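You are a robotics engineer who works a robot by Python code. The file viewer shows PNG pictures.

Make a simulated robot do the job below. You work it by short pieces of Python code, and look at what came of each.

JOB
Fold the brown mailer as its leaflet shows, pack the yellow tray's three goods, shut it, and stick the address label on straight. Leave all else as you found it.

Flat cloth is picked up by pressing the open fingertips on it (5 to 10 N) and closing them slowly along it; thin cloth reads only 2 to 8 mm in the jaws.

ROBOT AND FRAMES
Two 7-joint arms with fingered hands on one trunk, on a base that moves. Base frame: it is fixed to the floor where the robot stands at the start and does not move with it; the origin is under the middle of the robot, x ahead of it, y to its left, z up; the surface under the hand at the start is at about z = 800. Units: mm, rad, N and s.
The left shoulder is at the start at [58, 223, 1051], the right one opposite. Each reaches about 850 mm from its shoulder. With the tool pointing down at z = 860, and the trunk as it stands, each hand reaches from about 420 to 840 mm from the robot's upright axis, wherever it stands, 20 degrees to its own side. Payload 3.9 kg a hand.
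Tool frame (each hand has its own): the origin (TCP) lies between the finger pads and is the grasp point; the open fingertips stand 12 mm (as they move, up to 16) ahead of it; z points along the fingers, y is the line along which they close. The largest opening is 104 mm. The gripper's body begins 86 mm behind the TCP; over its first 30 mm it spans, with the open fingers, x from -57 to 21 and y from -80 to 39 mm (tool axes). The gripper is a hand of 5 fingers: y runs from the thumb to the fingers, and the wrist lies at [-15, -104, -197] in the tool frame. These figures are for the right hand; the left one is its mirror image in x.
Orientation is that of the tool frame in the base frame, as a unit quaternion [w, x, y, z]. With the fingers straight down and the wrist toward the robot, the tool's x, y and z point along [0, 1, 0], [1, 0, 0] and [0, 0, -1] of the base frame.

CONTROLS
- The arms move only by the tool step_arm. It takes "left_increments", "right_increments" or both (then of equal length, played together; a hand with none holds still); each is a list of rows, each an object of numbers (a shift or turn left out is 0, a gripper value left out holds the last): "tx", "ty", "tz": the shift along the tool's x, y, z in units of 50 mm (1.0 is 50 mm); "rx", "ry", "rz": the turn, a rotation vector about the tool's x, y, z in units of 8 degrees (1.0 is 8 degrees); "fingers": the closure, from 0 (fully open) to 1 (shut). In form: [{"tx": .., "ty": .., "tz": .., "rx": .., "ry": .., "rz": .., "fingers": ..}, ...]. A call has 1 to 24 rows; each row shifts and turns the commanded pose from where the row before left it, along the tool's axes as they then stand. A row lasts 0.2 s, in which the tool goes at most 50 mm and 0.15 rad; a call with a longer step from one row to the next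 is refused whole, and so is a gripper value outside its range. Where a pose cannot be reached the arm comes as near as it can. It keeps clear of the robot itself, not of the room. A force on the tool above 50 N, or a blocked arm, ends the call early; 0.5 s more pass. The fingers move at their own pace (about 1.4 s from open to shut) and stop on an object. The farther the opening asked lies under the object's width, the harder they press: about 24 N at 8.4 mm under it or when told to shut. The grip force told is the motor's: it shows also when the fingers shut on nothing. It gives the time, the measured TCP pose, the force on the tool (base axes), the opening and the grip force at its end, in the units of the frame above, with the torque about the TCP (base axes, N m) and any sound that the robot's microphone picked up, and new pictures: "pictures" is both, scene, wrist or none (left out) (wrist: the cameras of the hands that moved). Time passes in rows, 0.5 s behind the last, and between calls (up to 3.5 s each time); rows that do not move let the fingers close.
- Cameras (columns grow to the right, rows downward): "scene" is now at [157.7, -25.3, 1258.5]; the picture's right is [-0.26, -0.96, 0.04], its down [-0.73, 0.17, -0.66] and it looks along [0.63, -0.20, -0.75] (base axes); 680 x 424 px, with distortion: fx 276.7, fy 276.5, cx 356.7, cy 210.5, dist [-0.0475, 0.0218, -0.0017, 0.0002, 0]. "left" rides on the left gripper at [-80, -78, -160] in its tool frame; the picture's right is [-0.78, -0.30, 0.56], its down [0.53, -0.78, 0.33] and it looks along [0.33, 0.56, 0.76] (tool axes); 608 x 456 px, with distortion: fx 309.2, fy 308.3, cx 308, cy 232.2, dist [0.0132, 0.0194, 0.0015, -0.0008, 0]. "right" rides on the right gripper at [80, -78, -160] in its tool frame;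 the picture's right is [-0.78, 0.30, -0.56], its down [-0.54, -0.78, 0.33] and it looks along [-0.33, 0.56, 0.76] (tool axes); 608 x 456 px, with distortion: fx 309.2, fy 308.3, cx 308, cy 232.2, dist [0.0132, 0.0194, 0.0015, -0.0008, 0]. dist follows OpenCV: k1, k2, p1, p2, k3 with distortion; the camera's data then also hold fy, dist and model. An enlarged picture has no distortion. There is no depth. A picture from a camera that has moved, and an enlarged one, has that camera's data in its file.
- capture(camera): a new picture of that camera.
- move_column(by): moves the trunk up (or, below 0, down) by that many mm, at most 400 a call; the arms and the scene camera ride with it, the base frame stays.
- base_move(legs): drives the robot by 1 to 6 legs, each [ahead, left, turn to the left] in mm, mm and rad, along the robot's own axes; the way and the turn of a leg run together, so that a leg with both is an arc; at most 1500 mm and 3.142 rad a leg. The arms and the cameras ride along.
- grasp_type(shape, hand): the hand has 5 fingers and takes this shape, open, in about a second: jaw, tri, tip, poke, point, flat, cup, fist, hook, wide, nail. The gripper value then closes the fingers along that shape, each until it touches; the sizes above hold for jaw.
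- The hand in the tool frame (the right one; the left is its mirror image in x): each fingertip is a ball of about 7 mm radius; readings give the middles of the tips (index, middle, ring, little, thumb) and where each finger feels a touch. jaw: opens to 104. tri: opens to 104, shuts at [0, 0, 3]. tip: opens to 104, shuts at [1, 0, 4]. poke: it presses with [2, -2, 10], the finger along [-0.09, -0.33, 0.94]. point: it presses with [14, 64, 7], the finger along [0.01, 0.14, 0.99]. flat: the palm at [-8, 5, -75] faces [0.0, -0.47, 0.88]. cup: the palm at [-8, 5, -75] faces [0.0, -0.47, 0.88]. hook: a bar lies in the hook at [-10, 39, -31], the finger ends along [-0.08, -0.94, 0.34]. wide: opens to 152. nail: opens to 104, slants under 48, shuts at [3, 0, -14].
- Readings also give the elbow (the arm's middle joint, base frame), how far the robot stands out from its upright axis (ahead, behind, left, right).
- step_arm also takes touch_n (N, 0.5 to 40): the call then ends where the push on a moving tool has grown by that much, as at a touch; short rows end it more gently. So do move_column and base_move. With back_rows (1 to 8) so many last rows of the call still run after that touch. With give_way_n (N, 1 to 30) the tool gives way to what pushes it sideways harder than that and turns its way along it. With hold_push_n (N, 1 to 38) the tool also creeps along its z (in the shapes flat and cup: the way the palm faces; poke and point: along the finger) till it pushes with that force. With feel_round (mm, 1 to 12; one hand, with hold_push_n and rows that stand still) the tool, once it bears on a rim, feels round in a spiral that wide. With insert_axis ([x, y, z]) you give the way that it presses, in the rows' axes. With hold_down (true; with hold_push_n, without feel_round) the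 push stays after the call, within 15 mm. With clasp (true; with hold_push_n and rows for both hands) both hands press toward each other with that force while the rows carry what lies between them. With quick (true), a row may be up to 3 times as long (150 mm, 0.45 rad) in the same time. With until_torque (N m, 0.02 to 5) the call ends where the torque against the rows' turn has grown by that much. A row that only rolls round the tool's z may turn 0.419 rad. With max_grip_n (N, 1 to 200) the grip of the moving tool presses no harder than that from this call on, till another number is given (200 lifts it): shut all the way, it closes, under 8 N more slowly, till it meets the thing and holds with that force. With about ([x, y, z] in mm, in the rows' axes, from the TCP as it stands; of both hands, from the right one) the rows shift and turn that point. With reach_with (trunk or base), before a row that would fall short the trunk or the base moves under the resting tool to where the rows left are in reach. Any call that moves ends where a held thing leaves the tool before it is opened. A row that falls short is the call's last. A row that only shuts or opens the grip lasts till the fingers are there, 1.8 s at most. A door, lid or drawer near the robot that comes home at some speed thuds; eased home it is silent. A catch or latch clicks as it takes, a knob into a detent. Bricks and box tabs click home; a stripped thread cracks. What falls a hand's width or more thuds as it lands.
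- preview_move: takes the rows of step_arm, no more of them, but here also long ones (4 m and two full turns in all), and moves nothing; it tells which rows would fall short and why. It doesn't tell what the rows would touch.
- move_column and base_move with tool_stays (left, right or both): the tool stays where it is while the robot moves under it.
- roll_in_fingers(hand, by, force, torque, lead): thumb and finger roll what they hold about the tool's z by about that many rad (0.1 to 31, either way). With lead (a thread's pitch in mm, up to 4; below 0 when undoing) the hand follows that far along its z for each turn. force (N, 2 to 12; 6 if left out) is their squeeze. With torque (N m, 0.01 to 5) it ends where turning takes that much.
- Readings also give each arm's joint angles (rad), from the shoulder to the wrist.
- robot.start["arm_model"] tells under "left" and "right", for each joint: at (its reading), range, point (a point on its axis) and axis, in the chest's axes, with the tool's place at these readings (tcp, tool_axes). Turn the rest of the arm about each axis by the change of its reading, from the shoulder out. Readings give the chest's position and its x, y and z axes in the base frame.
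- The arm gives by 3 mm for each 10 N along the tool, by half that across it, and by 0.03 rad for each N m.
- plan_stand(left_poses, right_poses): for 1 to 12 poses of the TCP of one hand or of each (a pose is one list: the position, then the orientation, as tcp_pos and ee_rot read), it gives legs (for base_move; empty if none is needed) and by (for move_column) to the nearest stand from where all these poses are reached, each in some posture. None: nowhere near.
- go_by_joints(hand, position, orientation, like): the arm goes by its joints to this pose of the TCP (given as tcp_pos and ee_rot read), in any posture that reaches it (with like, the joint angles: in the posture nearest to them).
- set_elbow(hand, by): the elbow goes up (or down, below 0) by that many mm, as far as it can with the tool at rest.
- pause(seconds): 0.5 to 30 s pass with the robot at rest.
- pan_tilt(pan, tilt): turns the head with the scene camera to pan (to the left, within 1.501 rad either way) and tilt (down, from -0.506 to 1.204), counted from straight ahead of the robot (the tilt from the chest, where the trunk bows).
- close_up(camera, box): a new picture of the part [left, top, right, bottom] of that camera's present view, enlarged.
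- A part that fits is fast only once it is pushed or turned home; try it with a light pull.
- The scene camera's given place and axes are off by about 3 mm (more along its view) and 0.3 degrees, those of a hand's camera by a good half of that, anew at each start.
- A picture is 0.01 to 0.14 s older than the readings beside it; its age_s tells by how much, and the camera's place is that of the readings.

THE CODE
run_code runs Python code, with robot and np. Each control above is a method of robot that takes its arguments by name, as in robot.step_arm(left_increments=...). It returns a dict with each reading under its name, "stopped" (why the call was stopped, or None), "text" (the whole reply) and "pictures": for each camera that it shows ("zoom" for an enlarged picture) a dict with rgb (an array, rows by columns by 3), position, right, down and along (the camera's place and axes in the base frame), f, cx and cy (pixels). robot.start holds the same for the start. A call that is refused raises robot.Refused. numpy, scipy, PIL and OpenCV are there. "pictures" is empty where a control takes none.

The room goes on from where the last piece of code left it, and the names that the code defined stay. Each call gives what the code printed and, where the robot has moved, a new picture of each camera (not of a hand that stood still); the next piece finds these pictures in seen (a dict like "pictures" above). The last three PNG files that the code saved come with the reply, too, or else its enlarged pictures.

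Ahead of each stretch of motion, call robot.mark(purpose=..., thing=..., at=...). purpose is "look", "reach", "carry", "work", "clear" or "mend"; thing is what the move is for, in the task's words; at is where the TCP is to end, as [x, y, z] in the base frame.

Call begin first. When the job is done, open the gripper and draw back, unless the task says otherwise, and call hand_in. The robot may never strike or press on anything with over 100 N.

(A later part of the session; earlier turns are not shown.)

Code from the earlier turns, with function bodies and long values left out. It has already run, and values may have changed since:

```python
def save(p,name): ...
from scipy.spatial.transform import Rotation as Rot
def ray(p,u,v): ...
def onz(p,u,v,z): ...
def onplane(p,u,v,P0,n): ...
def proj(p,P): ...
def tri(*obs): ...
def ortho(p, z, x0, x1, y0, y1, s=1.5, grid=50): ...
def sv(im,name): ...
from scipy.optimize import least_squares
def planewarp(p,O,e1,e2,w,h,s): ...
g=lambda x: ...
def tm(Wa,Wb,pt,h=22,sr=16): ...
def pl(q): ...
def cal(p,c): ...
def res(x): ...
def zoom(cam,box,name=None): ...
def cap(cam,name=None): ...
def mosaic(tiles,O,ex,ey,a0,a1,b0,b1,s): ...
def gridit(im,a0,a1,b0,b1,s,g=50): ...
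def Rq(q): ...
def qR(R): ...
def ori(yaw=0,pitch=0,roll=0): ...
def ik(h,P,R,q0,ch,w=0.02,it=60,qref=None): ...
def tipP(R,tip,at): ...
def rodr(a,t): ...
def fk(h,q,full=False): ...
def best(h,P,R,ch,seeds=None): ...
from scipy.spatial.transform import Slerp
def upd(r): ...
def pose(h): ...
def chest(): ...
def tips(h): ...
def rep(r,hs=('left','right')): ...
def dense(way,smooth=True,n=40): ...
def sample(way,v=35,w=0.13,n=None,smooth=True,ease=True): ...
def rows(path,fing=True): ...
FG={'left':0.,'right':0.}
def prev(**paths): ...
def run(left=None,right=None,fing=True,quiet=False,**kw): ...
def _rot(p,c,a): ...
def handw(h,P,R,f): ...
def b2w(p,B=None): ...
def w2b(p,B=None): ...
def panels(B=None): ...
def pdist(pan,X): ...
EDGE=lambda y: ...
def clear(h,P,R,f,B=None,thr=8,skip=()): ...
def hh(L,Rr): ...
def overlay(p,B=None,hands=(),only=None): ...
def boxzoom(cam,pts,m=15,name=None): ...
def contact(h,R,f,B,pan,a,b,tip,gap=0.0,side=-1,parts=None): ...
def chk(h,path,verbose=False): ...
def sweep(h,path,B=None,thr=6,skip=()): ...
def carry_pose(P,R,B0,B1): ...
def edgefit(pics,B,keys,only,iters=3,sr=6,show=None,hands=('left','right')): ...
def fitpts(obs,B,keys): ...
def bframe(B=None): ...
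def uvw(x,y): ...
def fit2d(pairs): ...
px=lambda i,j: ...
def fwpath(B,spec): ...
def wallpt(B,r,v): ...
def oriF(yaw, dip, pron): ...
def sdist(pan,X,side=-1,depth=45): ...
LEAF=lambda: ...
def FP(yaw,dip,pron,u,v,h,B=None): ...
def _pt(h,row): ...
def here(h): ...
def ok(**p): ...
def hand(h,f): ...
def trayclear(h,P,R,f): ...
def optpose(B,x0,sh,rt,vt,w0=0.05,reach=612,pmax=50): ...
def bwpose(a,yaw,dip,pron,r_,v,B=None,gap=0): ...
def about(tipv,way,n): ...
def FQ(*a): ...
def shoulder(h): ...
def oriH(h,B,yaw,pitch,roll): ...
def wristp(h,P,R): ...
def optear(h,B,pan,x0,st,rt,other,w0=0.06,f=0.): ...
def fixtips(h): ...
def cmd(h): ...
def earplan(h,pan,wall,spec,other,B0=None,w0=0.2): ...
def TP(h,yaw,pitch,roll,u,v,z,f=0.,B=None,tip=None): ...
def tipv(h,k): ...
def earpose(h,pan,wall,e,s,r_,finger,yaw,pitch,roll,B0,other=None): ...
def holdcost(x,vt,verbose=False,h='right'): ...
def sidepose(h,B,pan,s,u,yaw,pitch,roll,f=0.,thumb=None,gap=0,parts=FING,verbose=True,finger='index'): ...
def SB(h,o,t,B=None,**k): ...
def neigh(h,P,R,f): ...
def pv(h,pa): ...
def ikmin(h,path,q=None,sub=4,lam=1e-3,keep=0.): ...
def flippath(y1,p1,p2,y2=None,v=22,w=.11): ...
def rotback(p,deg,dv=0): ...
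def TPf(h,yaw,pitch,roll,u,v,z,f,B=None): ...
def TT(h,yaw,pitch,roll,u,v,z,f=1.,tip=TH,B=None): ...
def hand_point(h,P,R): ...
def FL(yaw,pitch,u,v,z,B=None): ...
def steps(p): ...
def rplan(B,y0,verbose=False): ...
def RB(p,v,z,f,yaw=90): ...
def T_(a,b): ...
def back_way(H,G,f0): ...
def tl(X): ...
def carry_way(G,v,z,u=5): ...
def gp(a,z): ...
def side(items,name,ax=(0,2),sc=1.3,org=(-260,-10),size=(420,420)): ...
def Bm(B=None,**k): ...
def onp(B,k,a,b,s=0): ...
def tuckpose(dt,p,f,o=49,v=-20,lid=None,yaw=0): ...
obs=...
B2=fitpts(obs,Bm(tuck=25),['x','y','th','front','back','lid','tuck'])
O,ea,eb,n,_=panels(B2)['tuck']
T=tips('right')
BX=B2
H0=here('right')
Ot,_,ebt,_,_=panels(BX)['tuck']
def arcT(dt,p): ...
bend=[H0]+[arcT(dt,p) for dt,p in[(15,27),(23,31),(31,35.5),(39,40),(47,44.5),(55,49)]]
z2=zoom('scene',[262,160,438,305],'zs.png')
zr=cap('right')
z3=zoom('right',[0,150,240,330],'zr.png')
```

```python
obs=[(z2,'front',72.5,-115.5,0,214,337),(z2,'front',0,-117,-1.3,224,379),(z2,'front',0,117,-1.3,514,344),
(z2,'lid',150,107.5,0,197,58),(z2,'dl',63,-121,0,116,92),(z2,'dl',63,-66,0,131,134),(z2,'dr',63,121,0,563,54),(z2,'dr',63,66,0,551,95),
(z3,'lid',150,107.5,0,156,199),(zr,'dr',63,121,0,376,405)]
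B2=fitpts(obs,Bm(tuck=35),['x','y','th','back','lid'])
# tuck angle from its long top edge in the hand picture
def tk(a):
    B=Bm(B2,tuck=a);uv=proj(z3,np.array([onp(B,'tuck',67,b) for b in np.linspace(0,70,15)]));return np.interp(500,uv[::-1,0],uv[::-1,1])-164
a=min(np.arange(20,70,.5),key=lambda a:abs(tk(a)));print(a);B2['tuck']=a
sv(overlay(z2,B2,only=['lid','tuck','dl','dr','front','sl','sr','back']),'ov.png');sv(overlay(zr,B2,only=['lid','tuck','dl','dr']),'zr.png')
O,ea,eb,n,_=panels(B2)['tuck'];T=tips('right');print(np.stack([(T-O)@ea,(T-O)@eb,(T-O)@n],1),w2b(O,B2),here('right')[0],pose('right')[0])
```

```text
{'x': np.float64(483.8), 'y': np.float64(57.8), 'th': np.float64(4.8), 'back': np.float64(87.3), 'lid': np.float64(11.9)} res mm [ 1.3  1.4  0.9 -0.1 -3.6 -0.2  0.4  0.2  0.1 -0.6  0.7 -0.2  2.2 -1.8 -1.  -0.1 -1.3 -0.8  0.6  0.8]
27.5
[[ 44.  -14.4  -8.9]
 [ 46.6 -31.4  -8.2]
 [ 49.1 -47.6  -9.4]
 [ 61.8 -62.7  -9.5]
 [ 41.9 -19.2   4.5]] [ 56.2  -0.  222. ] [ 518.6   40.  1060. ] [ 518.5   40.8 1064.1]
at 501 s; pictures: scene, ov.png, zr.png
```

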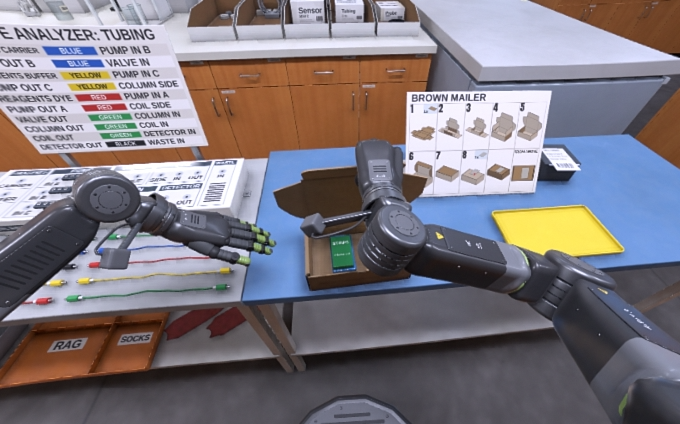

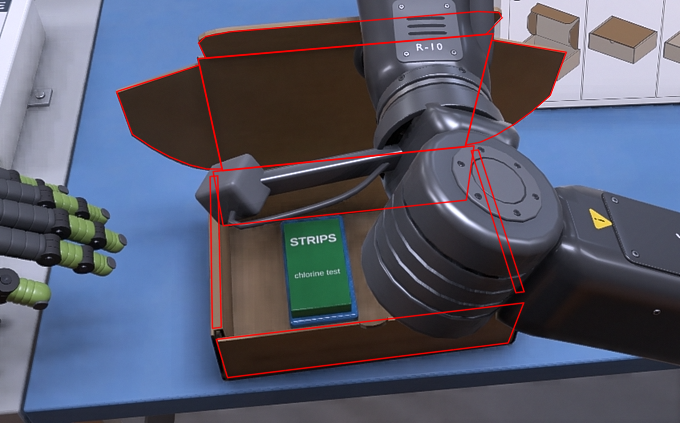

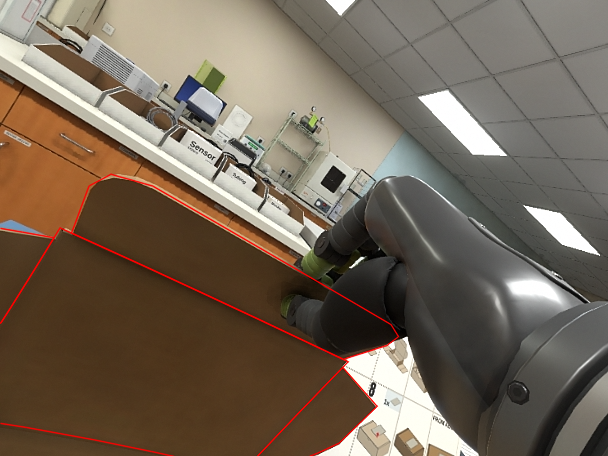

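```python
BX=B2
H0=here('right');Ot,_,ebt,_,_=panels(BX)['tuck'];Pm=pose('right')[0];lead=H0[0]-Pm
def arcT(da,dp):
    Ra=Rot.from_rotvec(-ebt*np.radians(da)).as_matrix();Rb=Rot.from_rotvec(-ebt*np.radians(dp)).as_matrix()
    t=np.array([0,-4,3.]);X=Pm+H0[1]@t;X=Ot+Ra@(X-Ot);R=Rb@H0[1]
    return (X-R@t+lead*(1+da/100),R,1.)
bend=[H0]+[arcT(da,dp) for da,dp in[(5,2.5),(13,7),(21,11.5),(29,16),(37,20.5),(45,25),(53,29.5),(60,33),(64,35)]]
print([w2b(b[0]).round().tolist() for b in bend]);sweep('right',bend,BX,15,skip=('tuck',))
if ok(right=bend):
    r=run(right=bend,touch_n=12)
zr=cap('right');sv(overlay(zr,Bm(tuck=90),only=['lid','tuck','dl','dr']),'zr.png')
z2=zoom('scene',[255,110,445,305]);sv(overlay(z2,Bm(tuck=90),only=['lid','tuck','dl','dr','front','sl','sr']),'ov.png')
```

```text
[[33.0, -21.0, 259.0], [30.0, -21.0, 257.0], [25.0, -21.0, 253.0], [21.0, -21.0, 248.0], [17.0, -21.0, 242.0], [14.0, -21.0, 236.0], [12.0, -21.0, 230.0], [11.0, -21.0, 224.0], [10.0, -21.0, 218.0], [11.0, -21.0, 215.0]]
right near {}
t 503.1 stopped: None
left [398.2 333.3 919.8] F [0.6, 0.4, -0.7] M [0.01, 0.02, 0.01] w 0.2 q [0.68, 1.05, -0.6, 1.95, 1.56, -1.37, -0.64]
right [ 493.2   39.  1019.4] F [-1.3, -1.1, 6.2] M [0.0, -0.11, 0.01] w 0.0 q [0.76, 0.48, -1.48, 1.9, -1.36, -1.46, 1.76]
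  | right_touch: [[5.4, -2.1, 4.4], [-11.5, -0.6, 2.8], [-27.8, -0.1, 0.9], -, [1.2, -5.8, 1.2]]
  | right joints allow a turn about the tool's z of: [2.094, -3.84]
at 503 s; pictures: scene, right, zr.png, ov.png
```

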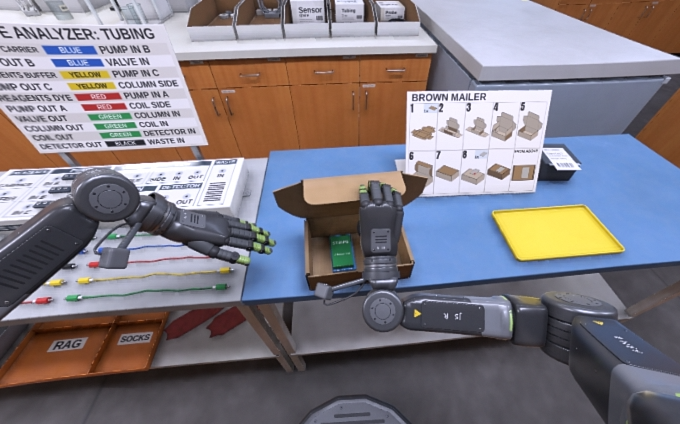

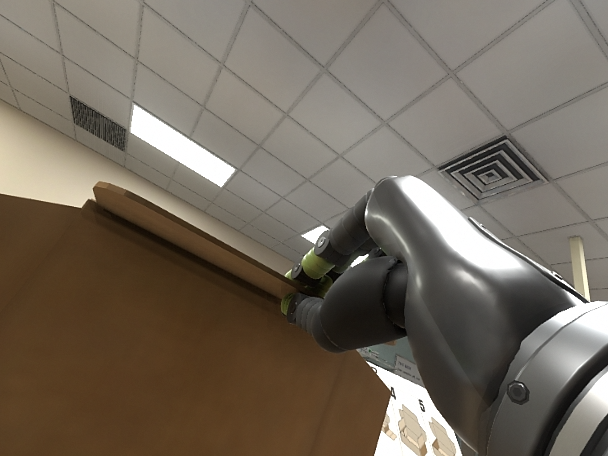

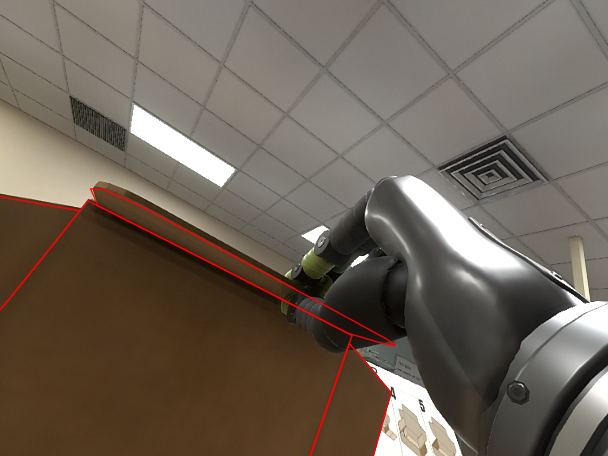

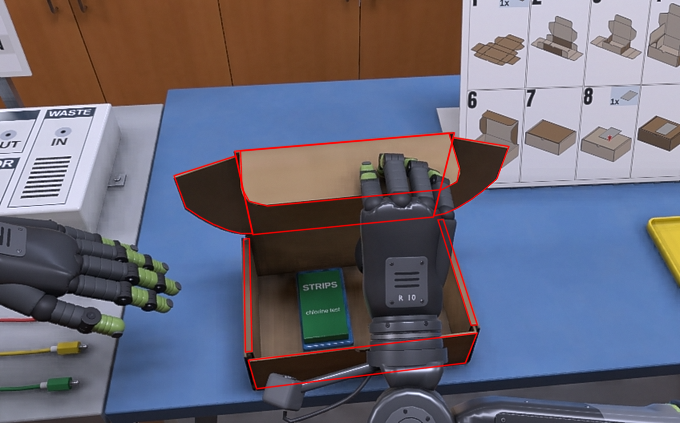

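```python
BX['tuck']=88
def flappose(h,B,o,a,th,tau,f):
    O,eo,t3,n,_=panels(B)['dr' if h=='right' else 'dl'];ea=t3*(1 if h=='right' else -1)
    th,tau=np.radians([th,tau]);z0=-np.cos(th)*eo-np.sin(th)*ea;y0=-n
    z=z0*np.cos(tau)+y0*np.sin(tau);y=y0*np.cos(tau)-z0*np.sin(tau);R=np.stack([np.cross(y,z),y,z],1)
    return (O+eo*o+ea*a-R@np.array([0,0,3.]),R,f)
def Bd(d,lid,**k): return Bm(dl=d,dr=d,lid=lid,tuck=k.pop('tuck',52),**k)
for th in(35,45,55):
    print('theta',th)
    for d,lid,tau in[(0,8,12),(45,8,0),(97,15,-28),(97,40,-28),(97,46,-28),(97,52,-28)]:
        B=Bd(d,lid);L=flappose('left',B,44,110,th,tau,.95);Rr=flappose('right',B,44,110,th,tau,.95)
        qi=ik('right',Rr[0],Rr[1],[.7,.7,-.8,1.8,1.,-.8,-.3],chest());ql=ik('left',L[0],L[1],[.7,.7,-.8,1.8,1.,-.8,-.3],chest())
        print(d,lid,clear('right',*Rr,B,10,skip=('dr',)),hh(L,Rr),qi[0].round(1),round(qi[1]),ql[0].round(1),round(ql[1]))
its=[]
for d,lid,tau in[(0,8,12),(97,15,-28),(97,46,-28)]:
    B=Bd(d,lid);its.append((B,[('right',flappose('right',B,44,110,45,tau,.95))]))
side(its,'side.png',sc=1.,size=(420,420),org=(-290,-10))
its=[(B,hs+[('left',flappose('left',B,44,110,45,t,.95))]) for (B,hs),t in zip(its,(12,-28,-28))]
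side(its,'top.png',ax=(0,1),sc=.9,size=(440,720),org=(-300,-360))
```

```text
theta 35
0 8 {} (282, 'thumb', 'thumb') [ 0.5  0.8 -0.4  1.7  1.3 -0.7  0.6] 0 [ 0.4  0.5 -0.3  2.   0.7 -0.8  1. ] 0
45 8 {} (233, 'thumb', 'thumb') [ 0.2  0.3 -0.2  2.2  0.1 -1.1  1.4] 0 [ 0.2  0.1 -0.4  2.2 -0.3 -1.3  1.6] 0
97 15 {} (57, 'wrist', 'wrist') [ 0.1  0.  -0.4  2.2 -0.5 -1.3  2. ] 0 [ 0.2 -0.1 -0.6  2.1 -0.9 -1.4  2.2] 0
97 40 {'efr': (7.6, 'little'), 'orr': (5.2, 'little'), 'sr': (5.2, 'little'), 'ir': (7.2, 'little')} (57, 'wrist', 'wrist') [-0.3 -0.4 -0.   2.  -0.  -0.1  1.2] 9 [-0.1  0.  -0.7  1.9  1.6  1.  -0.2] 0
97 46 {'efr': (-3.9, 'little'), 'orr': (-6.7, 'little'), 'sr': (-6.7, 'little'), 'ir': (-3.7, 'little')} (57, 'wrist', 'wrist') [-0.2  0.1 -0.4  1.9  1.5  0.6  0.1] 0 [-0.1  0.1 -0.7  1.8  1.5  1.   0. ] 0
97 52 {'efr': (-7.7, 'little'), 'orr': (-7.8, 'little'), 'sr': (-1.5, 'little'), 'ir': (-7.6, 'little')} (57, 'wrist', 'wrist') [-0.1  0.2 -0.6  1.8  1.4  0.8  0.4] 0 [-0.1  0.1 -0.7  1.7  1.3  1.1  0.2] 0
theta 45
0 8 {} (281, 'index', 'index') [ 0.6  0.7 -0.4  1.8  1.1 -0.8  0.7] 0 [ 0.4  0.5 -0.3  2.   0.6 -1.   1. ] 0
45 8 {} (202, 'cam', 'cam') [ 0.4  0.3 -0.2  2.2  0.1 -1.3  1.4] 0 [ 0.3  0.1 -0.4  2.2 -0.3 -1.5  1.5] 0
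97 15 {} (63, 'wrist', 'wrist') [ 0.2 -0.  -0.4  2.2 -0.4 -1.5  1.9] 0 [ 0.2 -0.2 -0.6  2.1 -0.8 -1.6  2.1] 0
97 40 {'orr': (8.8, 'little'), 'sr': (8.8, 'little'), 'ir': (9.8, 'little')} (63, 'wrist', 'wrist') [-0.2 -0.1 -0.3  2.1 -0.8 -0.6  2.2] 0 [-0.5 -0.4 -0.1  2.1 -0.7 -0.1  1.5] 66
97 46 {'efr': (-1.8, 'little'), 'orr': (-4.4, 'little'), 'sr': (-4.4, 'little'), 'ir': (-2.6, 'little')} (63, 'wrist', 'wrist') [-0.3 -0.4 -0.1  2.1 -0.6 -0.2  1.9] 0 [-0.1  0.  -0.7  2.   1.7  1.  -0.3] 0
97 52 {'efr': (-8.2, 'little'), 'orr': (-8.2, 'little'), 'sr': (-1.6, 'little'), 'ir': (-7.0, 'little')} (63, 'wrist', 'wrist') [-0.3  0.  -0.3  2.   1.6  0.5 -0. ] 0 [-0.1  0.1 -0.7  1.9  1.5  1.  -0. ] 0
theta 55
0 8 {} (280, 'index', 'index') [ 0.6  0.7 -0.4  1.8  0.9 -0.9  0.7] 0 [ 0.5  0.5 -0.4  2.   0.5 -1.1  1. ] 0
45 8 {} (156, 'cam', 'cam') [ 0.5  0.3 -0.3  2.1  0.1 -1.6  1.4] 0 [ 0.4 -0.  -0.4  2.2 -0.4 -1.7  1.3] 0
97 15 {} (70, 'wrist', 'wrist') [ 0.4 -0.1 -0.3  2.2 -0.4 -1.7  1.8] 0 [ 0.3 -0.2 -0.5  2.1 -0.7 -1.8  2. ] 0
97 40 {} (70, 'wrist', 'wrist') [-0.1  0.  -0.3  2.2 -0.6 -0.9  2.1] 0 [-0.1 -0.1 -0.6  2.1 -1.  -1.2  2.4] 0
97 46 {'efr': (1.7, 'little'), 'orr': (-0.7, 'little'), 'sr': (-0.7, 'little'), 'ir': (0.0, 'little')} (70, 'wrist', 'wrist') [-0.2 -0.1 -0.3  2.2 -0.7 -0.7  2.2] 0 [-0.2 -0.1 -0.6  2.1 -1.2 -1.   2.6] 0
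97 52 {'efr': (-8.5, 'little'), 'orr': (-8.6, 'little'), 'sr': (-3.2, 'little'), 'ir': (-7.0, 'little')} (70, 'wrist', 'wrist') [-0.3 -0.2 -0.2  2.1 -0.8 -0.4  2.2] 0 [-0.5 -0.4 -0.1  2.   0.8  0.1  0.1] 55
at 503 s; pictures: side.png, top.png
```

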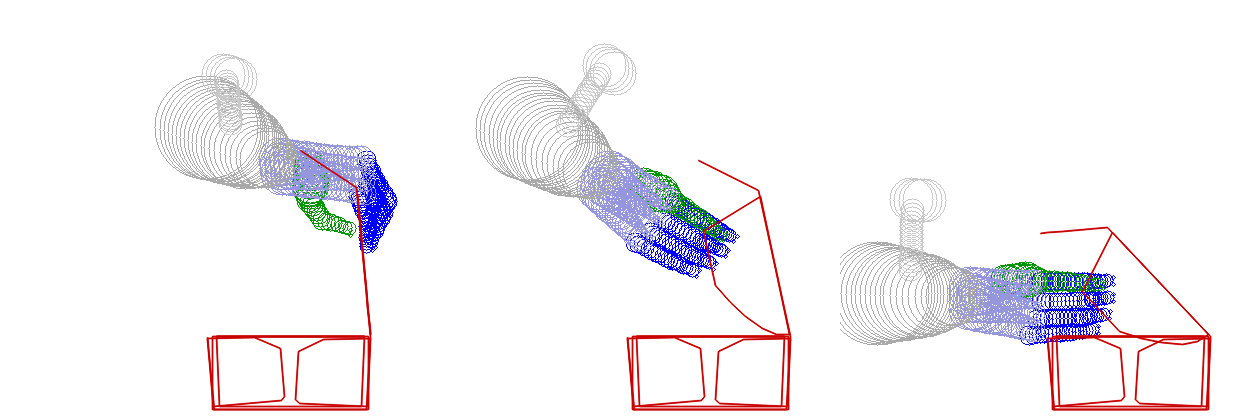

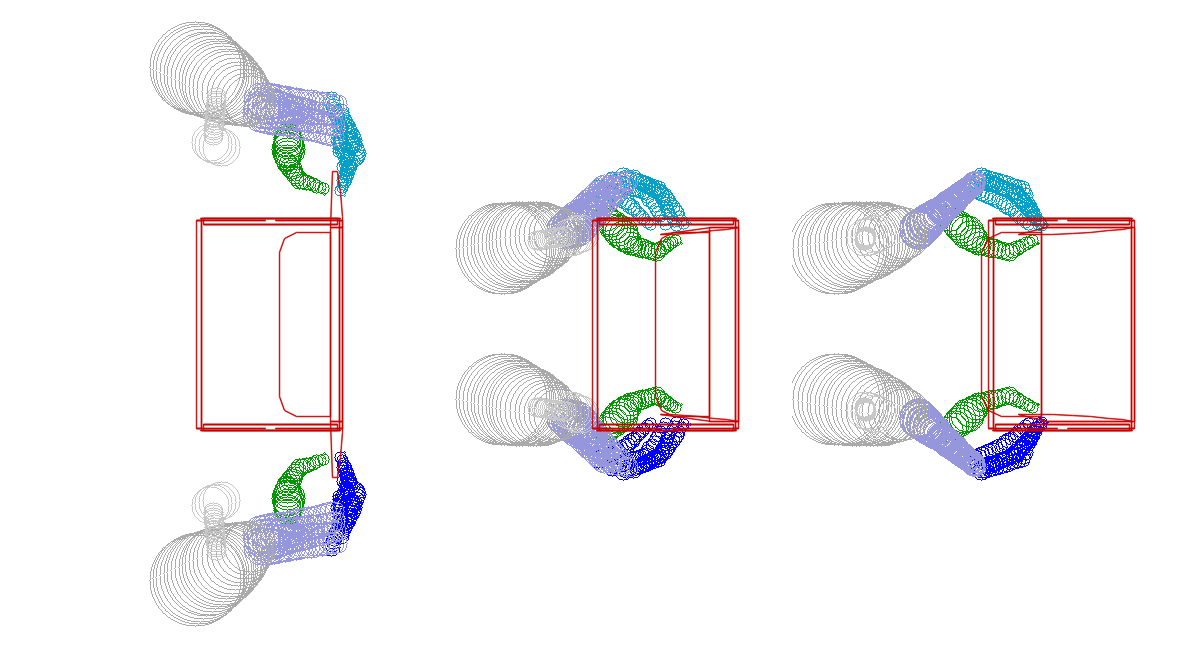

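```python
HL=here('left');HR=here('right')
print(clear('left',HL[0],HL[1],0.,BX,40),HL[1].round(2),w2b(HL[0]))
Bs=Bd(0,7)
def pre(h,B,back=38,f=.45):
    P,R,_=flappose(h,B,41,110,55,12,f);return (P-R[:,2]*back,R,f)
PL,PR=pre('left',Bs),pre('right',Bs)
def mixR(A,B_,t): return Slerp([0,1],Rot.from_matrix([A,B_]))([t]).as_matrix()[0]
wayR=[HR,(HR[0]+[0,0,4],HR[1],.62),(b2w([0,-24,230]),HR[1],.35),(b2w([-22,-60,236]),mixR(HR[1],PR[1],.08),.35),(b2w([-15,-150,238]),mixR(HR[1],PR[1],.5),.4),(b2w([35,-185,228]),mixR(HR[1],PR[1],.9),.45),PR]
paR=sample(wayR,v=30,w=.125);n=len(paR)-1
wayL=[(HL[0],HL[1],0.),((HL[0]+PL[0])/2+[-5,12,22],mixR(HL[1],PL[1],.6),.3),PL]
paL=sample(wayL,n=n)
print(n,w2b(PL[0]),w2b(PR[0]))
sweep('right',paR[5:],Bs,14);sweep('left',paL,Bs,14);print(min(hh(a,b) for a,b in zip(paL,paR)))
print(ok(left=paL,right=paR))
print(ikmin('right',paR)[::3].round(1),ikmin('left',paL)[::3].round(1))
# whole later way, coarse
def later(h,B0): return [flappose(h,Bd(d,l),41,110,55,t,1.) for d,l,t in[(0,7,12),(20,7,10),(45,8,2),(70,10,-12),(97,15,-28),(97,30,-28),(97,43,-28)]]
print(robot.preview_move(left_increments=rows(paL[::4]+later('left',Bs),False),right_increments=rows(paR[::4]+later('right',Bs),False))['text'])
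```

```text
{} [[ 1.   0.3 -0. ]
 [ 0.3 -1.   0.1]
 [-0.  -0.1 -1. ]] [-63.2 281.4 120.5]
17 [ 60.8 171.5 215.7] [  60.8 -171.5  215.7]
right near {'tuck': (3.0, 'middle', 0)}
left near {}
(148, 'index', 'cam')
True
[[ 0.8  0.5 -1.5  1.9 -1.4 -1.5  1.8]
 [ 0.8  0.5 -1.5  1.9 -1.4 -1.5  1.8]
 [ 0.7  0.6 -1.5  2.1 -1.3 -1.4  1.7]
 [ 0.8  0.9 -1.3  2.3 -0.8 -1.3  1.8]
 [ 1.   1.2 -1.3  2.3 -0.2 -0.9  1.9]
 [ 1.3  1.2 -1.4  2.1  0.6 -0.5  1.5]] [[ 0.7  1.  -0.6  2.   1.5 -1.4 -0.6]
 [ 0.6  1.1 -0.5  2.   1.6 -1.3 -0.4]
 [ 0.6  1.1 -0.5  2.   1.5 -1.1 -0.2]
 [ 0.6  1.1 -0.4  2.   1.4 -1.   0.2]
 [ 0.6  1.  -0.4  2.1  1.1 -1.   0.6]
 [ 0.6  0.8 -0.5  2.1  0.8 -1.1  1. ]]
every row is in reach
left fingertips at the last pose, as now bent (base frame): [[458.0, 258.0, 930.0], [461.0, 263.0, 906.0], [449.0, 255.0, 887.0], [428.0, 231.0, 872.0], [433.0, 232.0, 970.0]]
right fingertips at the last pose, as now bent (base frame): [[474.0, -48.0, 937.0], [469.0, -49.0, 921.0], [462.0, -49.0, 906.0], [450.0, -58.0, 893.0], [466.0, -36.0, 934.0]]
at 503 s; pictures: scene
```

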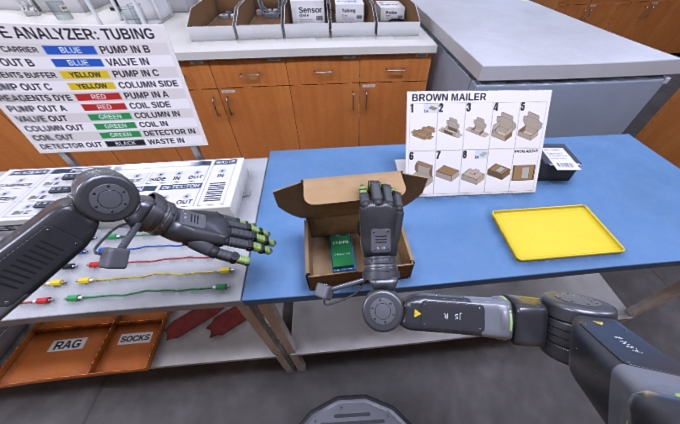

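```python
robot.mark(purpose='reach',thing="mailer's dust flaps",at=PR[0].round().tolist())
r=upd(robot.grasp_type(shape='jaw',hand='left'));FG['left']=0.
HL=here('left')
rel=[HR,(HR[0]+[0,0,3],HR[1],.7),(HR[0]+[0,0,6],HR[1],.5),(HR[0]+[-1,0,10],HR[1],.35),(HR[0]+[-4,0,14],HR[1],.3)]
wayR=[rel[-1],(b2w([-14,-32,236]),HR[1],.3),(b2w([-32,-75,238]),mixR(HR[1],PR[1],.1),.33),(b2w([-20,-155,238]),mixR(HR[1],PR[1],.5),.4),(b2w([35,-185,228]),mixR(HR[1],PR[1],.9),.45),PR]
paR=rel[:-1]+sample(wayR,v=30,w=.125);n=len(paR)-1
wayL=[HL,((HL[0]+PL[0])/2+[-5,12,22],mixR(HL[1],PL[1],.6),.3),PL]
paL=sample(wayL,n=n)
sweep('right',paR[5:],Bs,14)
if ok(left=paL,right=paR):
    r=run(left=paL,right=paR)
z2=zoom('scene',[255,140,445,305],'zs.png');zr=cap('right');zl=cap('left')
```

```text
right near {'tuck': (10.7, 'middle', 0)}
t 508.8 stopped: None
left [ 531.7  234.7 1015.4] F [-0.6, 0.3, -1.1] M [0.0, 0.0, -0.01] w 57.3 q [0.62, 0.72, -0.46, 2.1, 0.61, -1.15, 1.14]
right [ 558.7 -108.4 1016.6] F [0.1, 0.9, 0.3] M [0.01, 0.0, 0.0] w 58.4 q [1.42, 1.11, -1.5, 1.89, 1.0, -0.51, 1.24]
  | left joints allow a turn about the tool's z of: [0.698, -1.92]
  | right joints allow a turn about the tool's z of: [2.618, -0.175]
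at 509 s; pictures: scene, right, left, zs.png
```

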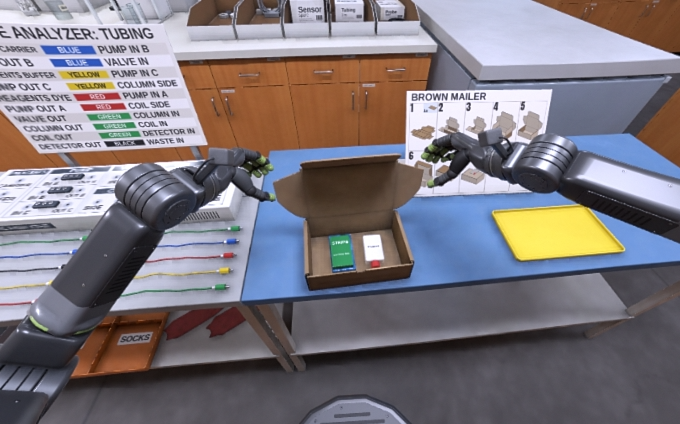

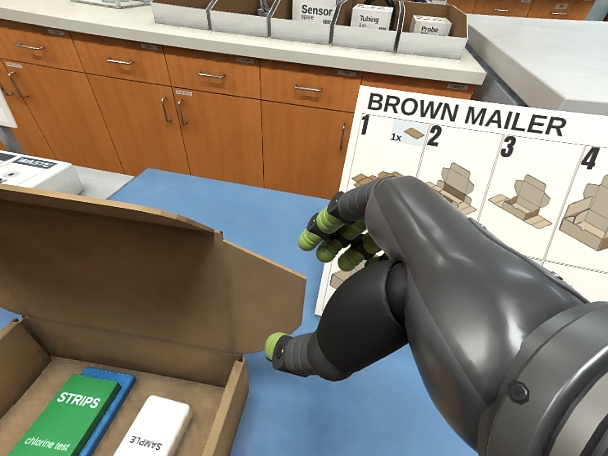

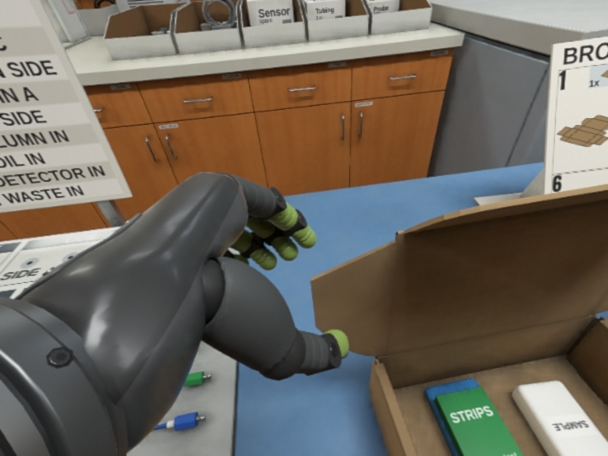

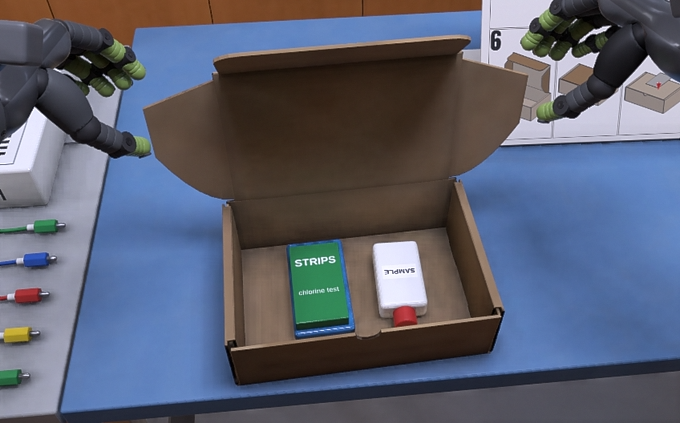

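```python
obs=[(z2,'front',72.5,-115.5,0,230,347),(z2,'front',72.5,115.5,0,502,316),(z2,'front',0,-117,-1.3,237,385),(z2,'front',0,117,-1.3,491,352),
(z2,'lid',150,107.5,0,212,73),(z2,'dl',63,-121,0,143,110),(z2,'dl',63,-66,0,155,155),(z2,'dr',63,121,0,528,75),(z2,'dr',63,66,0,519,122),
(z2,'back',73,115.5,0,226,201),(z2,'back',73,-115.5,0,457,178),
(zr,'lid',150,-107.5,0,222,232),(zr,'dr',63,121,0,305,278),(zr,'dr',63,66,0,301,323),(zr,'back',73,-115.5,0,241,355),
(zl,'lid',150,107.5,0,397,233),(zl,'dl',63,-121,0,311,280),(zl,'dl',63,-66,0,316,326),(zl,'back',73,115.5,0,376,357)]
B2=fitpts(obs,Bm(tuck=50),['x','y','th','front','back','lid','dl','dr'])
def tk(a):
    B=Bm(B2,tuck=a);uv=proj(z2,np.array([onp(B,'tuck',67,b) for b in np.linspace(-70,70,15)]));return np.interp(340,uv[::-1,0],uv[::-1,1])-51
a=min(np.arange(30,80,.5),key=lambda a:abs(tk(a)));print(a);B2['tuck']=a
sv(overlay(z2,B2,only=['lid','tuck','dl','dr','front','sl','sr','back']),'ov.png');sv(np.hstack([overlay(zl,B2,only=['lid','tuck','dl','dr']),overlay(zr,B2,only=['lid','tuck','dl','dr'])]),'zr.png')
```

```text
{'x': np.float64(483.5), 'y': np.float64(57.6), 'th': np.float64(5.0), 'front': np.float64(86.0), 'back': np.float64(87.0), 'lid': np.float64(-1.3), 'dl': np.float64(0.5), 'dr': np.float64(0.6)} res mm [-0.1  1.  -1.  -0.8  1.2 -0.2 -1.7  0.7  0.5 -0.1  0.  -1.9  0.9  1.1  0.6 -0.8  0.4 -0.   0.7  0.1 -0.3 -0.3 -0.8  0.1  0.8 -0.4  0.2  0.8  1.1 -0.1 -0.3
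  0.7 -0.5  0.2 -0.6  0.7 -1.   0.4]
49.0
at 509 s; pictures: ov.png, zr.png
```

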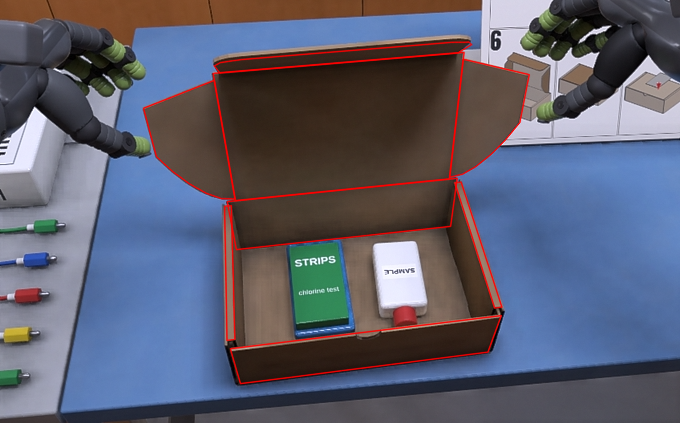

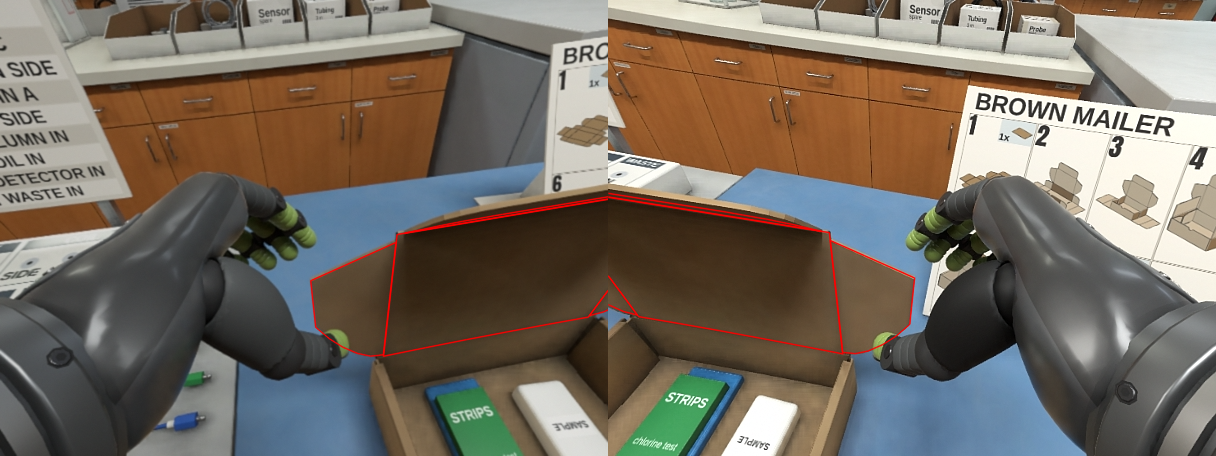

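```python
BX=B2
def fp(h,B,tau,f,back=0,o=41,a=110,th=55):
    P,R,_=flappose(h,B,o,a,th,tau,f);return (P-R[:,2]*back+R[:,1]*2.,R,f)
ps={}
for h in('left','right'):
    H=here(h);g=fp(h,BX,10,.55)
    ps[h]=sample([H,fp(h,BX,11,.48,back=20),g],n=4,ease=False)+[(g[0],g[1],.75)]+[(g[0],g[1],1.)]*5
    sweep(h,ps[h][:5],BX,8)
robot.mark(purpose='reach',thing="mailer's dust flaps",at=g[0].round().tolist())
if ok(**ps):
    r=run(**ps,max_grip_n=14)
    print(r['left_fingertips'],r['right_fingertips'])
z2=zoom('scene',[255,140,445,305]);sv(overlay(z2,BX,only=['lid','tuck','dl','dr','front','sl','sr','back']),'ov.png')
```

```text
left near {}
right near {}
t 513.7 stopped: None
left [560.3 215.3 985.7] F [-0.7, -1.0, -0.6] M [0.01, 0.0, -0.03] w 1.3 q [0.73, 0.61, -0.54, 1.89, 0.7, -1.23, 1.09]
right [587.  -83.5 985. ] F [0.0, 0.7, 0.1] M [0.03, -0.02, -0.01] w 0.2 q [1.46, 0.94, -1.54, 1.69, 1.26, -0.6, 1.08]
  | left_mean force: [-0.26, -0.38, 0.09]
  | left_touch: [[-6.0, 0.9, 3.5], [10.9, 0.4, 1.8], [25.7, -1.5, 1.3], -, [-0.2, -3.1, 3.9]]
  | right_mean force: [-0.05, 0.07, 0.0]
  | right_touch: [[5.7, -1.5, 3.3], [-11.0, -1.6, 2.9], [-25.6, -2.1, 0.0], -, [0.2, -3.7, 2.8]]
  | left joints allow a turn about the tool's z of: [3.491, -2.269]
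  | right joints allow a turn about the tool's z of: [2.618, -0.175]
[[-7.1, 4.5, 2.6], [11.9, 4.7, 3.3], [26.8, 3.9, -0.4], [42.8, 4.4, -12.6], [-1.4, -7.9, 1.4]] [[4.9, 4.1, 3.6], [-10.9, 4.4, 2.7], [-27.8, 3.0, -0.4], [-43.5, 1.9, -12.5], [0.3, -9.5, 2.9]]
at 514 s; pictures: scene, right, left, ov.png
```

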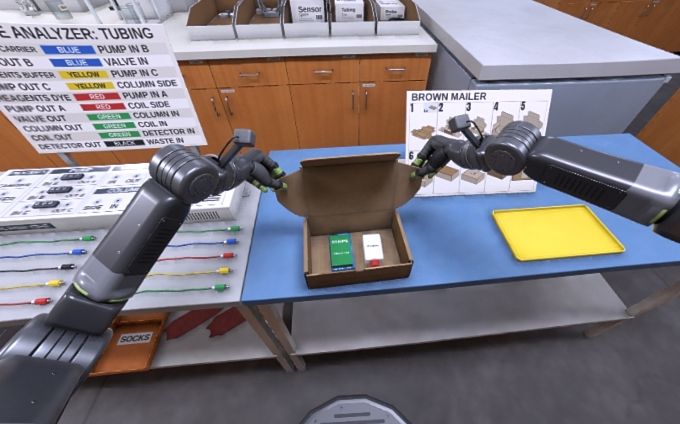

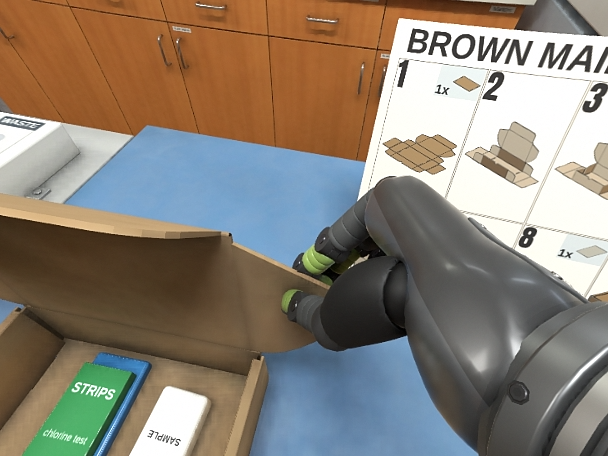

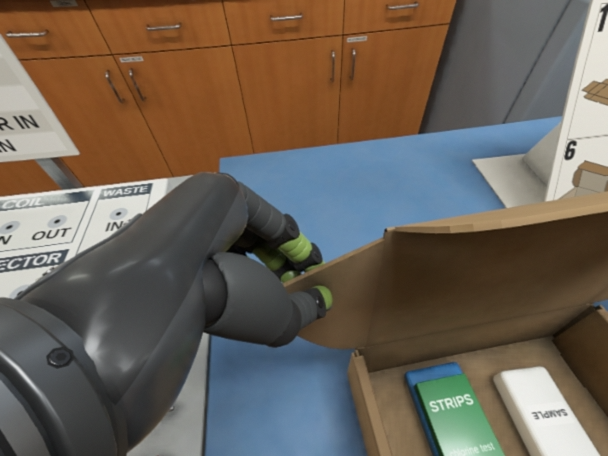

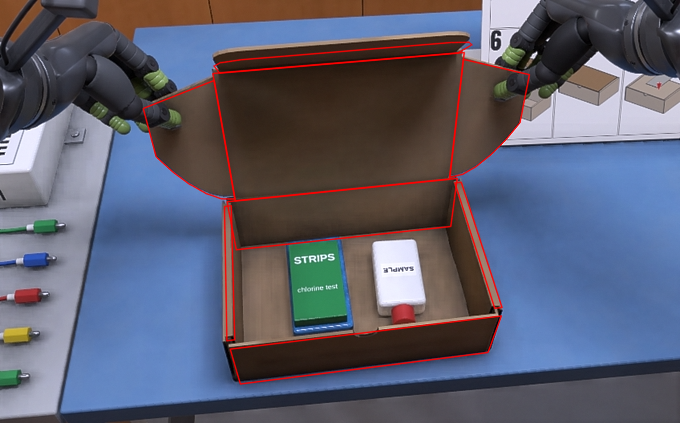

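```python
BX['tuck']=49
def Bd(d,lid,**k): return Bm(dl=d,dr=d,lid=lid,**k)
seq=[(5,-1.3,10),(12,-1,10),(20,-.5,10),(28,0,9),(36,.5,7),(44,1,4),(52,2,0),(60,3,-4),(68,4,-9),(76,5,-14),(84,6,-18),(91,7,-22),(96,8,-25)]
ps={h:[here(h)]+[fp(h,Bd(d,l),t,1.) for d,l,t in seq] for h in('left','right')}
print(hh(ps['left'][-1],ps['right'][-1]));sweep('right',ps['right'][-1:],Bd(96,8),12,skip=('dr',))
robot.mark(purpose='work',thing="mailer's dust flaps",at=ps['right'][-1][0].round().tolist())
if ok(**ps):
    r=run(**ps,touch_n=10)
z2=zoom('scene',[255,140,445,305],'zs.png');sv(overlay(z2,Bd(96,8),only=['lid','tuck','dl','dr','front','sl','sr','back']),'ov.png')
```

```text
(57, 'wrist', 'wrist')
right near {}
t 517.6 stopped: None
left [501.  166.1 982. ] F [0.3, 3.3, 0.7] M [0.21, 0.14, 0.03] w 1.6 q [0.51, -0.19, -0.47, 2.0, -0.61, -2.02, 1.95]
right [520.9 -48.3 981.1] F [0.1, -2.8, 1.3] M [-0.33, 0.1, -0.03] w 0.2 q [1.25, 0.63, -1.31, 2.06, 0.61, -1.8, 2.89]
  | left_touch: [[-7.2, 0.0, 4.7], [14.9, 3.3, 8.7], [26.4, 0.3, 1.8], -, [-1.1, -7.1, -4.5]]
  | right_touch: [[7.0, -0.5, 6.2], [-14.1, 1.1, 7.2], [-29.1, 0.2, 4.0], -, [0.9, -9.1, -6.6]]
  | left joints allow a turn about the tool's z of: [6.283, 0.0]
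  | right joints allow a turn about the tool's z of: [0.349, -2.269]
at 518 s; pictures: scene, right, left, zs.png, ov.png
```

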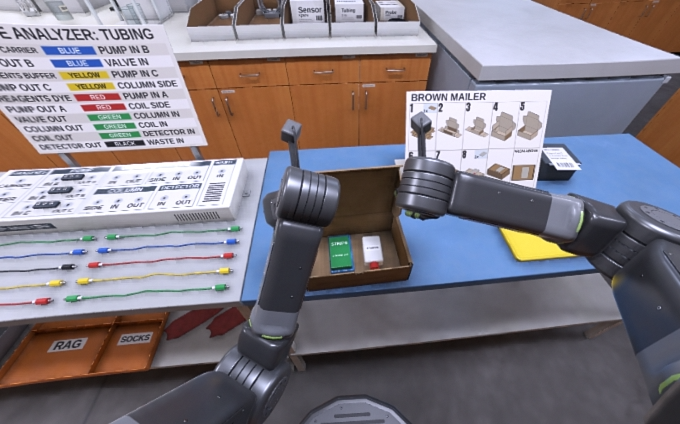

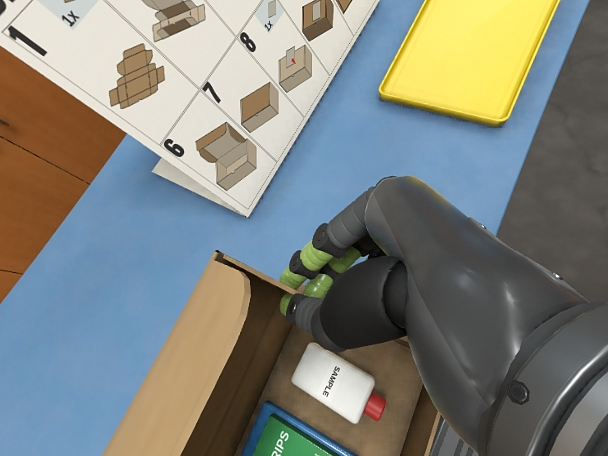

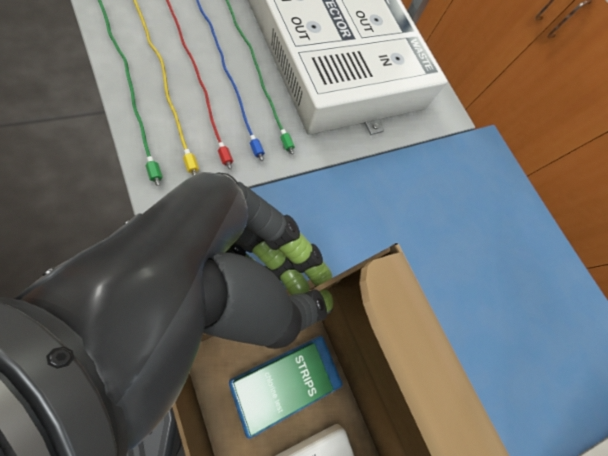

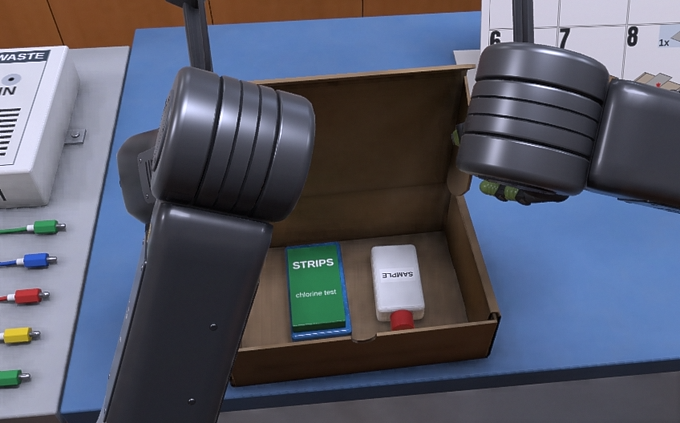

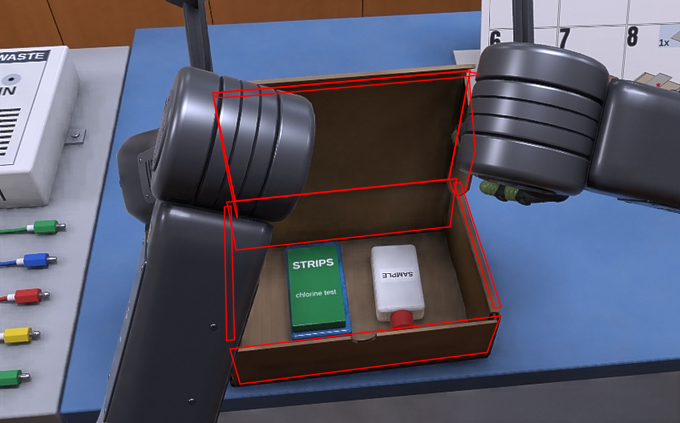

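```python
zr=zoom('right',[170,220,370,400],'zr.png');zl=zoom('left',[260,210,460,390],'zl.png')
z2=zoom('scene',[340,155,440,295],'zs.png')
```

```text
at 518 s; pictures: zr.png, zl.png, zs.png
```

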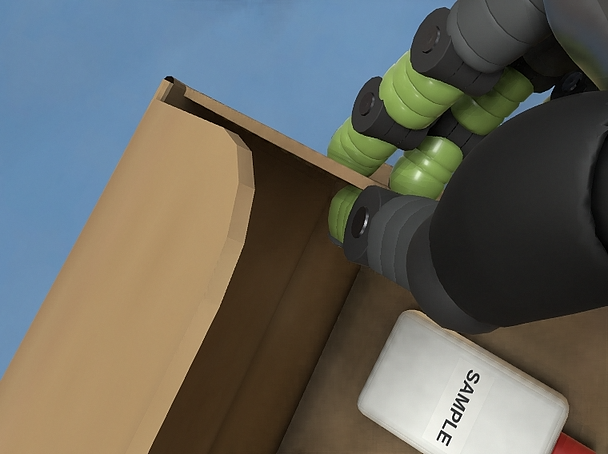

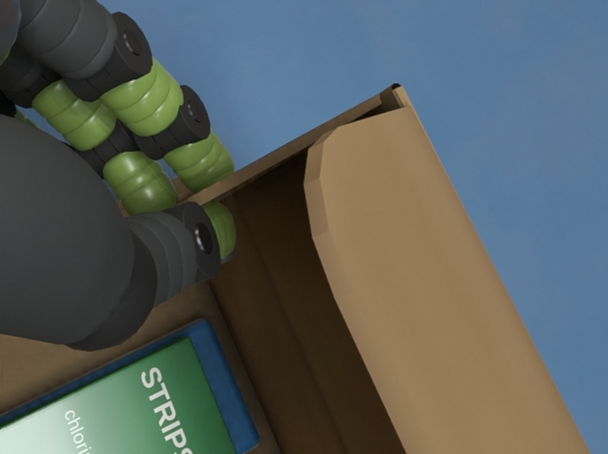

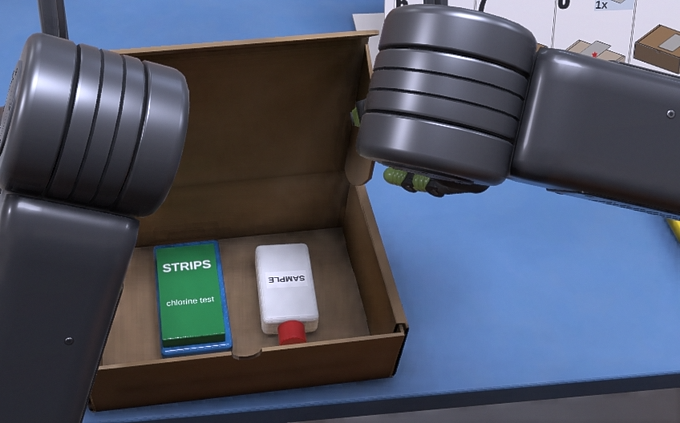

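```python
def fit2(obs,lines,B,keys):
    get,put=edgefit(None,B,keys,None)
    def res(x):
        b=put(x);o=[]
        for p,k,a,bb,s,u,v in obs:
            X=onp(b,k,a,bb,s);z=(X-p['position'])@p['along'];o+=list((proj(p,X)[0]-[u,v])*z/p['f'])
        for p,k,A1,A2,s,u,v in lines:
            X=np.array([onp(b,k,*A1,s),onp(b,k,*A2,s)]);z=(X.mean(0)-p['position'])@p['along'];q=proj(p,X);d=q[1]-q[0];d/=np.linalg.norm(d)
            o.append(((u-q[0,0])*d[1]-(v-q[0,1])*d[0])*z/p['f'])
        return o
    so=least_squares(res,get(B));print(dict(zip(keys,so.x.round(1).tolist())),'res',np.round(so.fun,1));return put(so.x)
obs=[(z2,'front',72.5,115.5,0,404,326),(z2,'front',0,117,-1.3,393,375),(z2,'front',0,-117,-1.3,91,410),(zr,'lid',150,-107.5,0,169,80),(zl,'lid',150,107.5,0,396,88),(z2,'dr',63,66,0,369,180)]
lines=[(zr,'dr',(0,143),(63,121),0,u,v) for u,v in[(188,93),(380,187)]]+[(zl,'dl',(0,-143),(63,-121),0,u,v) for u,v in[(382,98),(198,199)]]
B2=fit2(obs,lines,Bd(92,8),['x','y','th','lid','dl','dr'])
sv(np.hstack([overlay(zl,B2,only=['lid','tuck','dl','dr']),overlay(zr,B2,only=['lid','tuck','dl','dr'])]),'zr.png');sv(overlay(z2,B2,only=['lid','tuck','dl','dr','front','sl','sr','back']),'ov.png')
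for h,k in(('left','dl'),('right','dr')):
    O,ea,eb,n,_=panels(B2)[k];T=tips(h);print(np.stack([(T-O)@ea,(T-O)@eb,(T-O)@n],1),here(h)[0]-pose(h)[0])
```

```text
{'x': 482.8, 'y': 60.1, 'th': 4.5, 'lid': 7.4, 'dl': 94.9, 'dr': 92.0} res [-0.1  2.4 -1.8 -1.1  2.1 -0.6  0.1  0.3 -0.4  0.3  0.6 -1.  -0.2  0.9  0.1  0. ]
[[  37.1 -112.1   -3.8]
 [  50.7 -100.8   -3.6]
 [  66.7  -95.    -4.1]
 [  85.9  -94.5   -8.6]
 [  46.3 -112.6   10.1]] [ 1.5 -0.4 -0.3]
[[ 33.4 110.9  -6.4]
 [ 47.9 100.5  -7.7]
 [ 64.1  93.1  -7.8]
 [ 84.1  93.9  -9.7]
 [ 41.6 112.8   6.8]] [0.1 2.8 0.5]
at 518 s; pictures: scene, zr.png, ov.png
```

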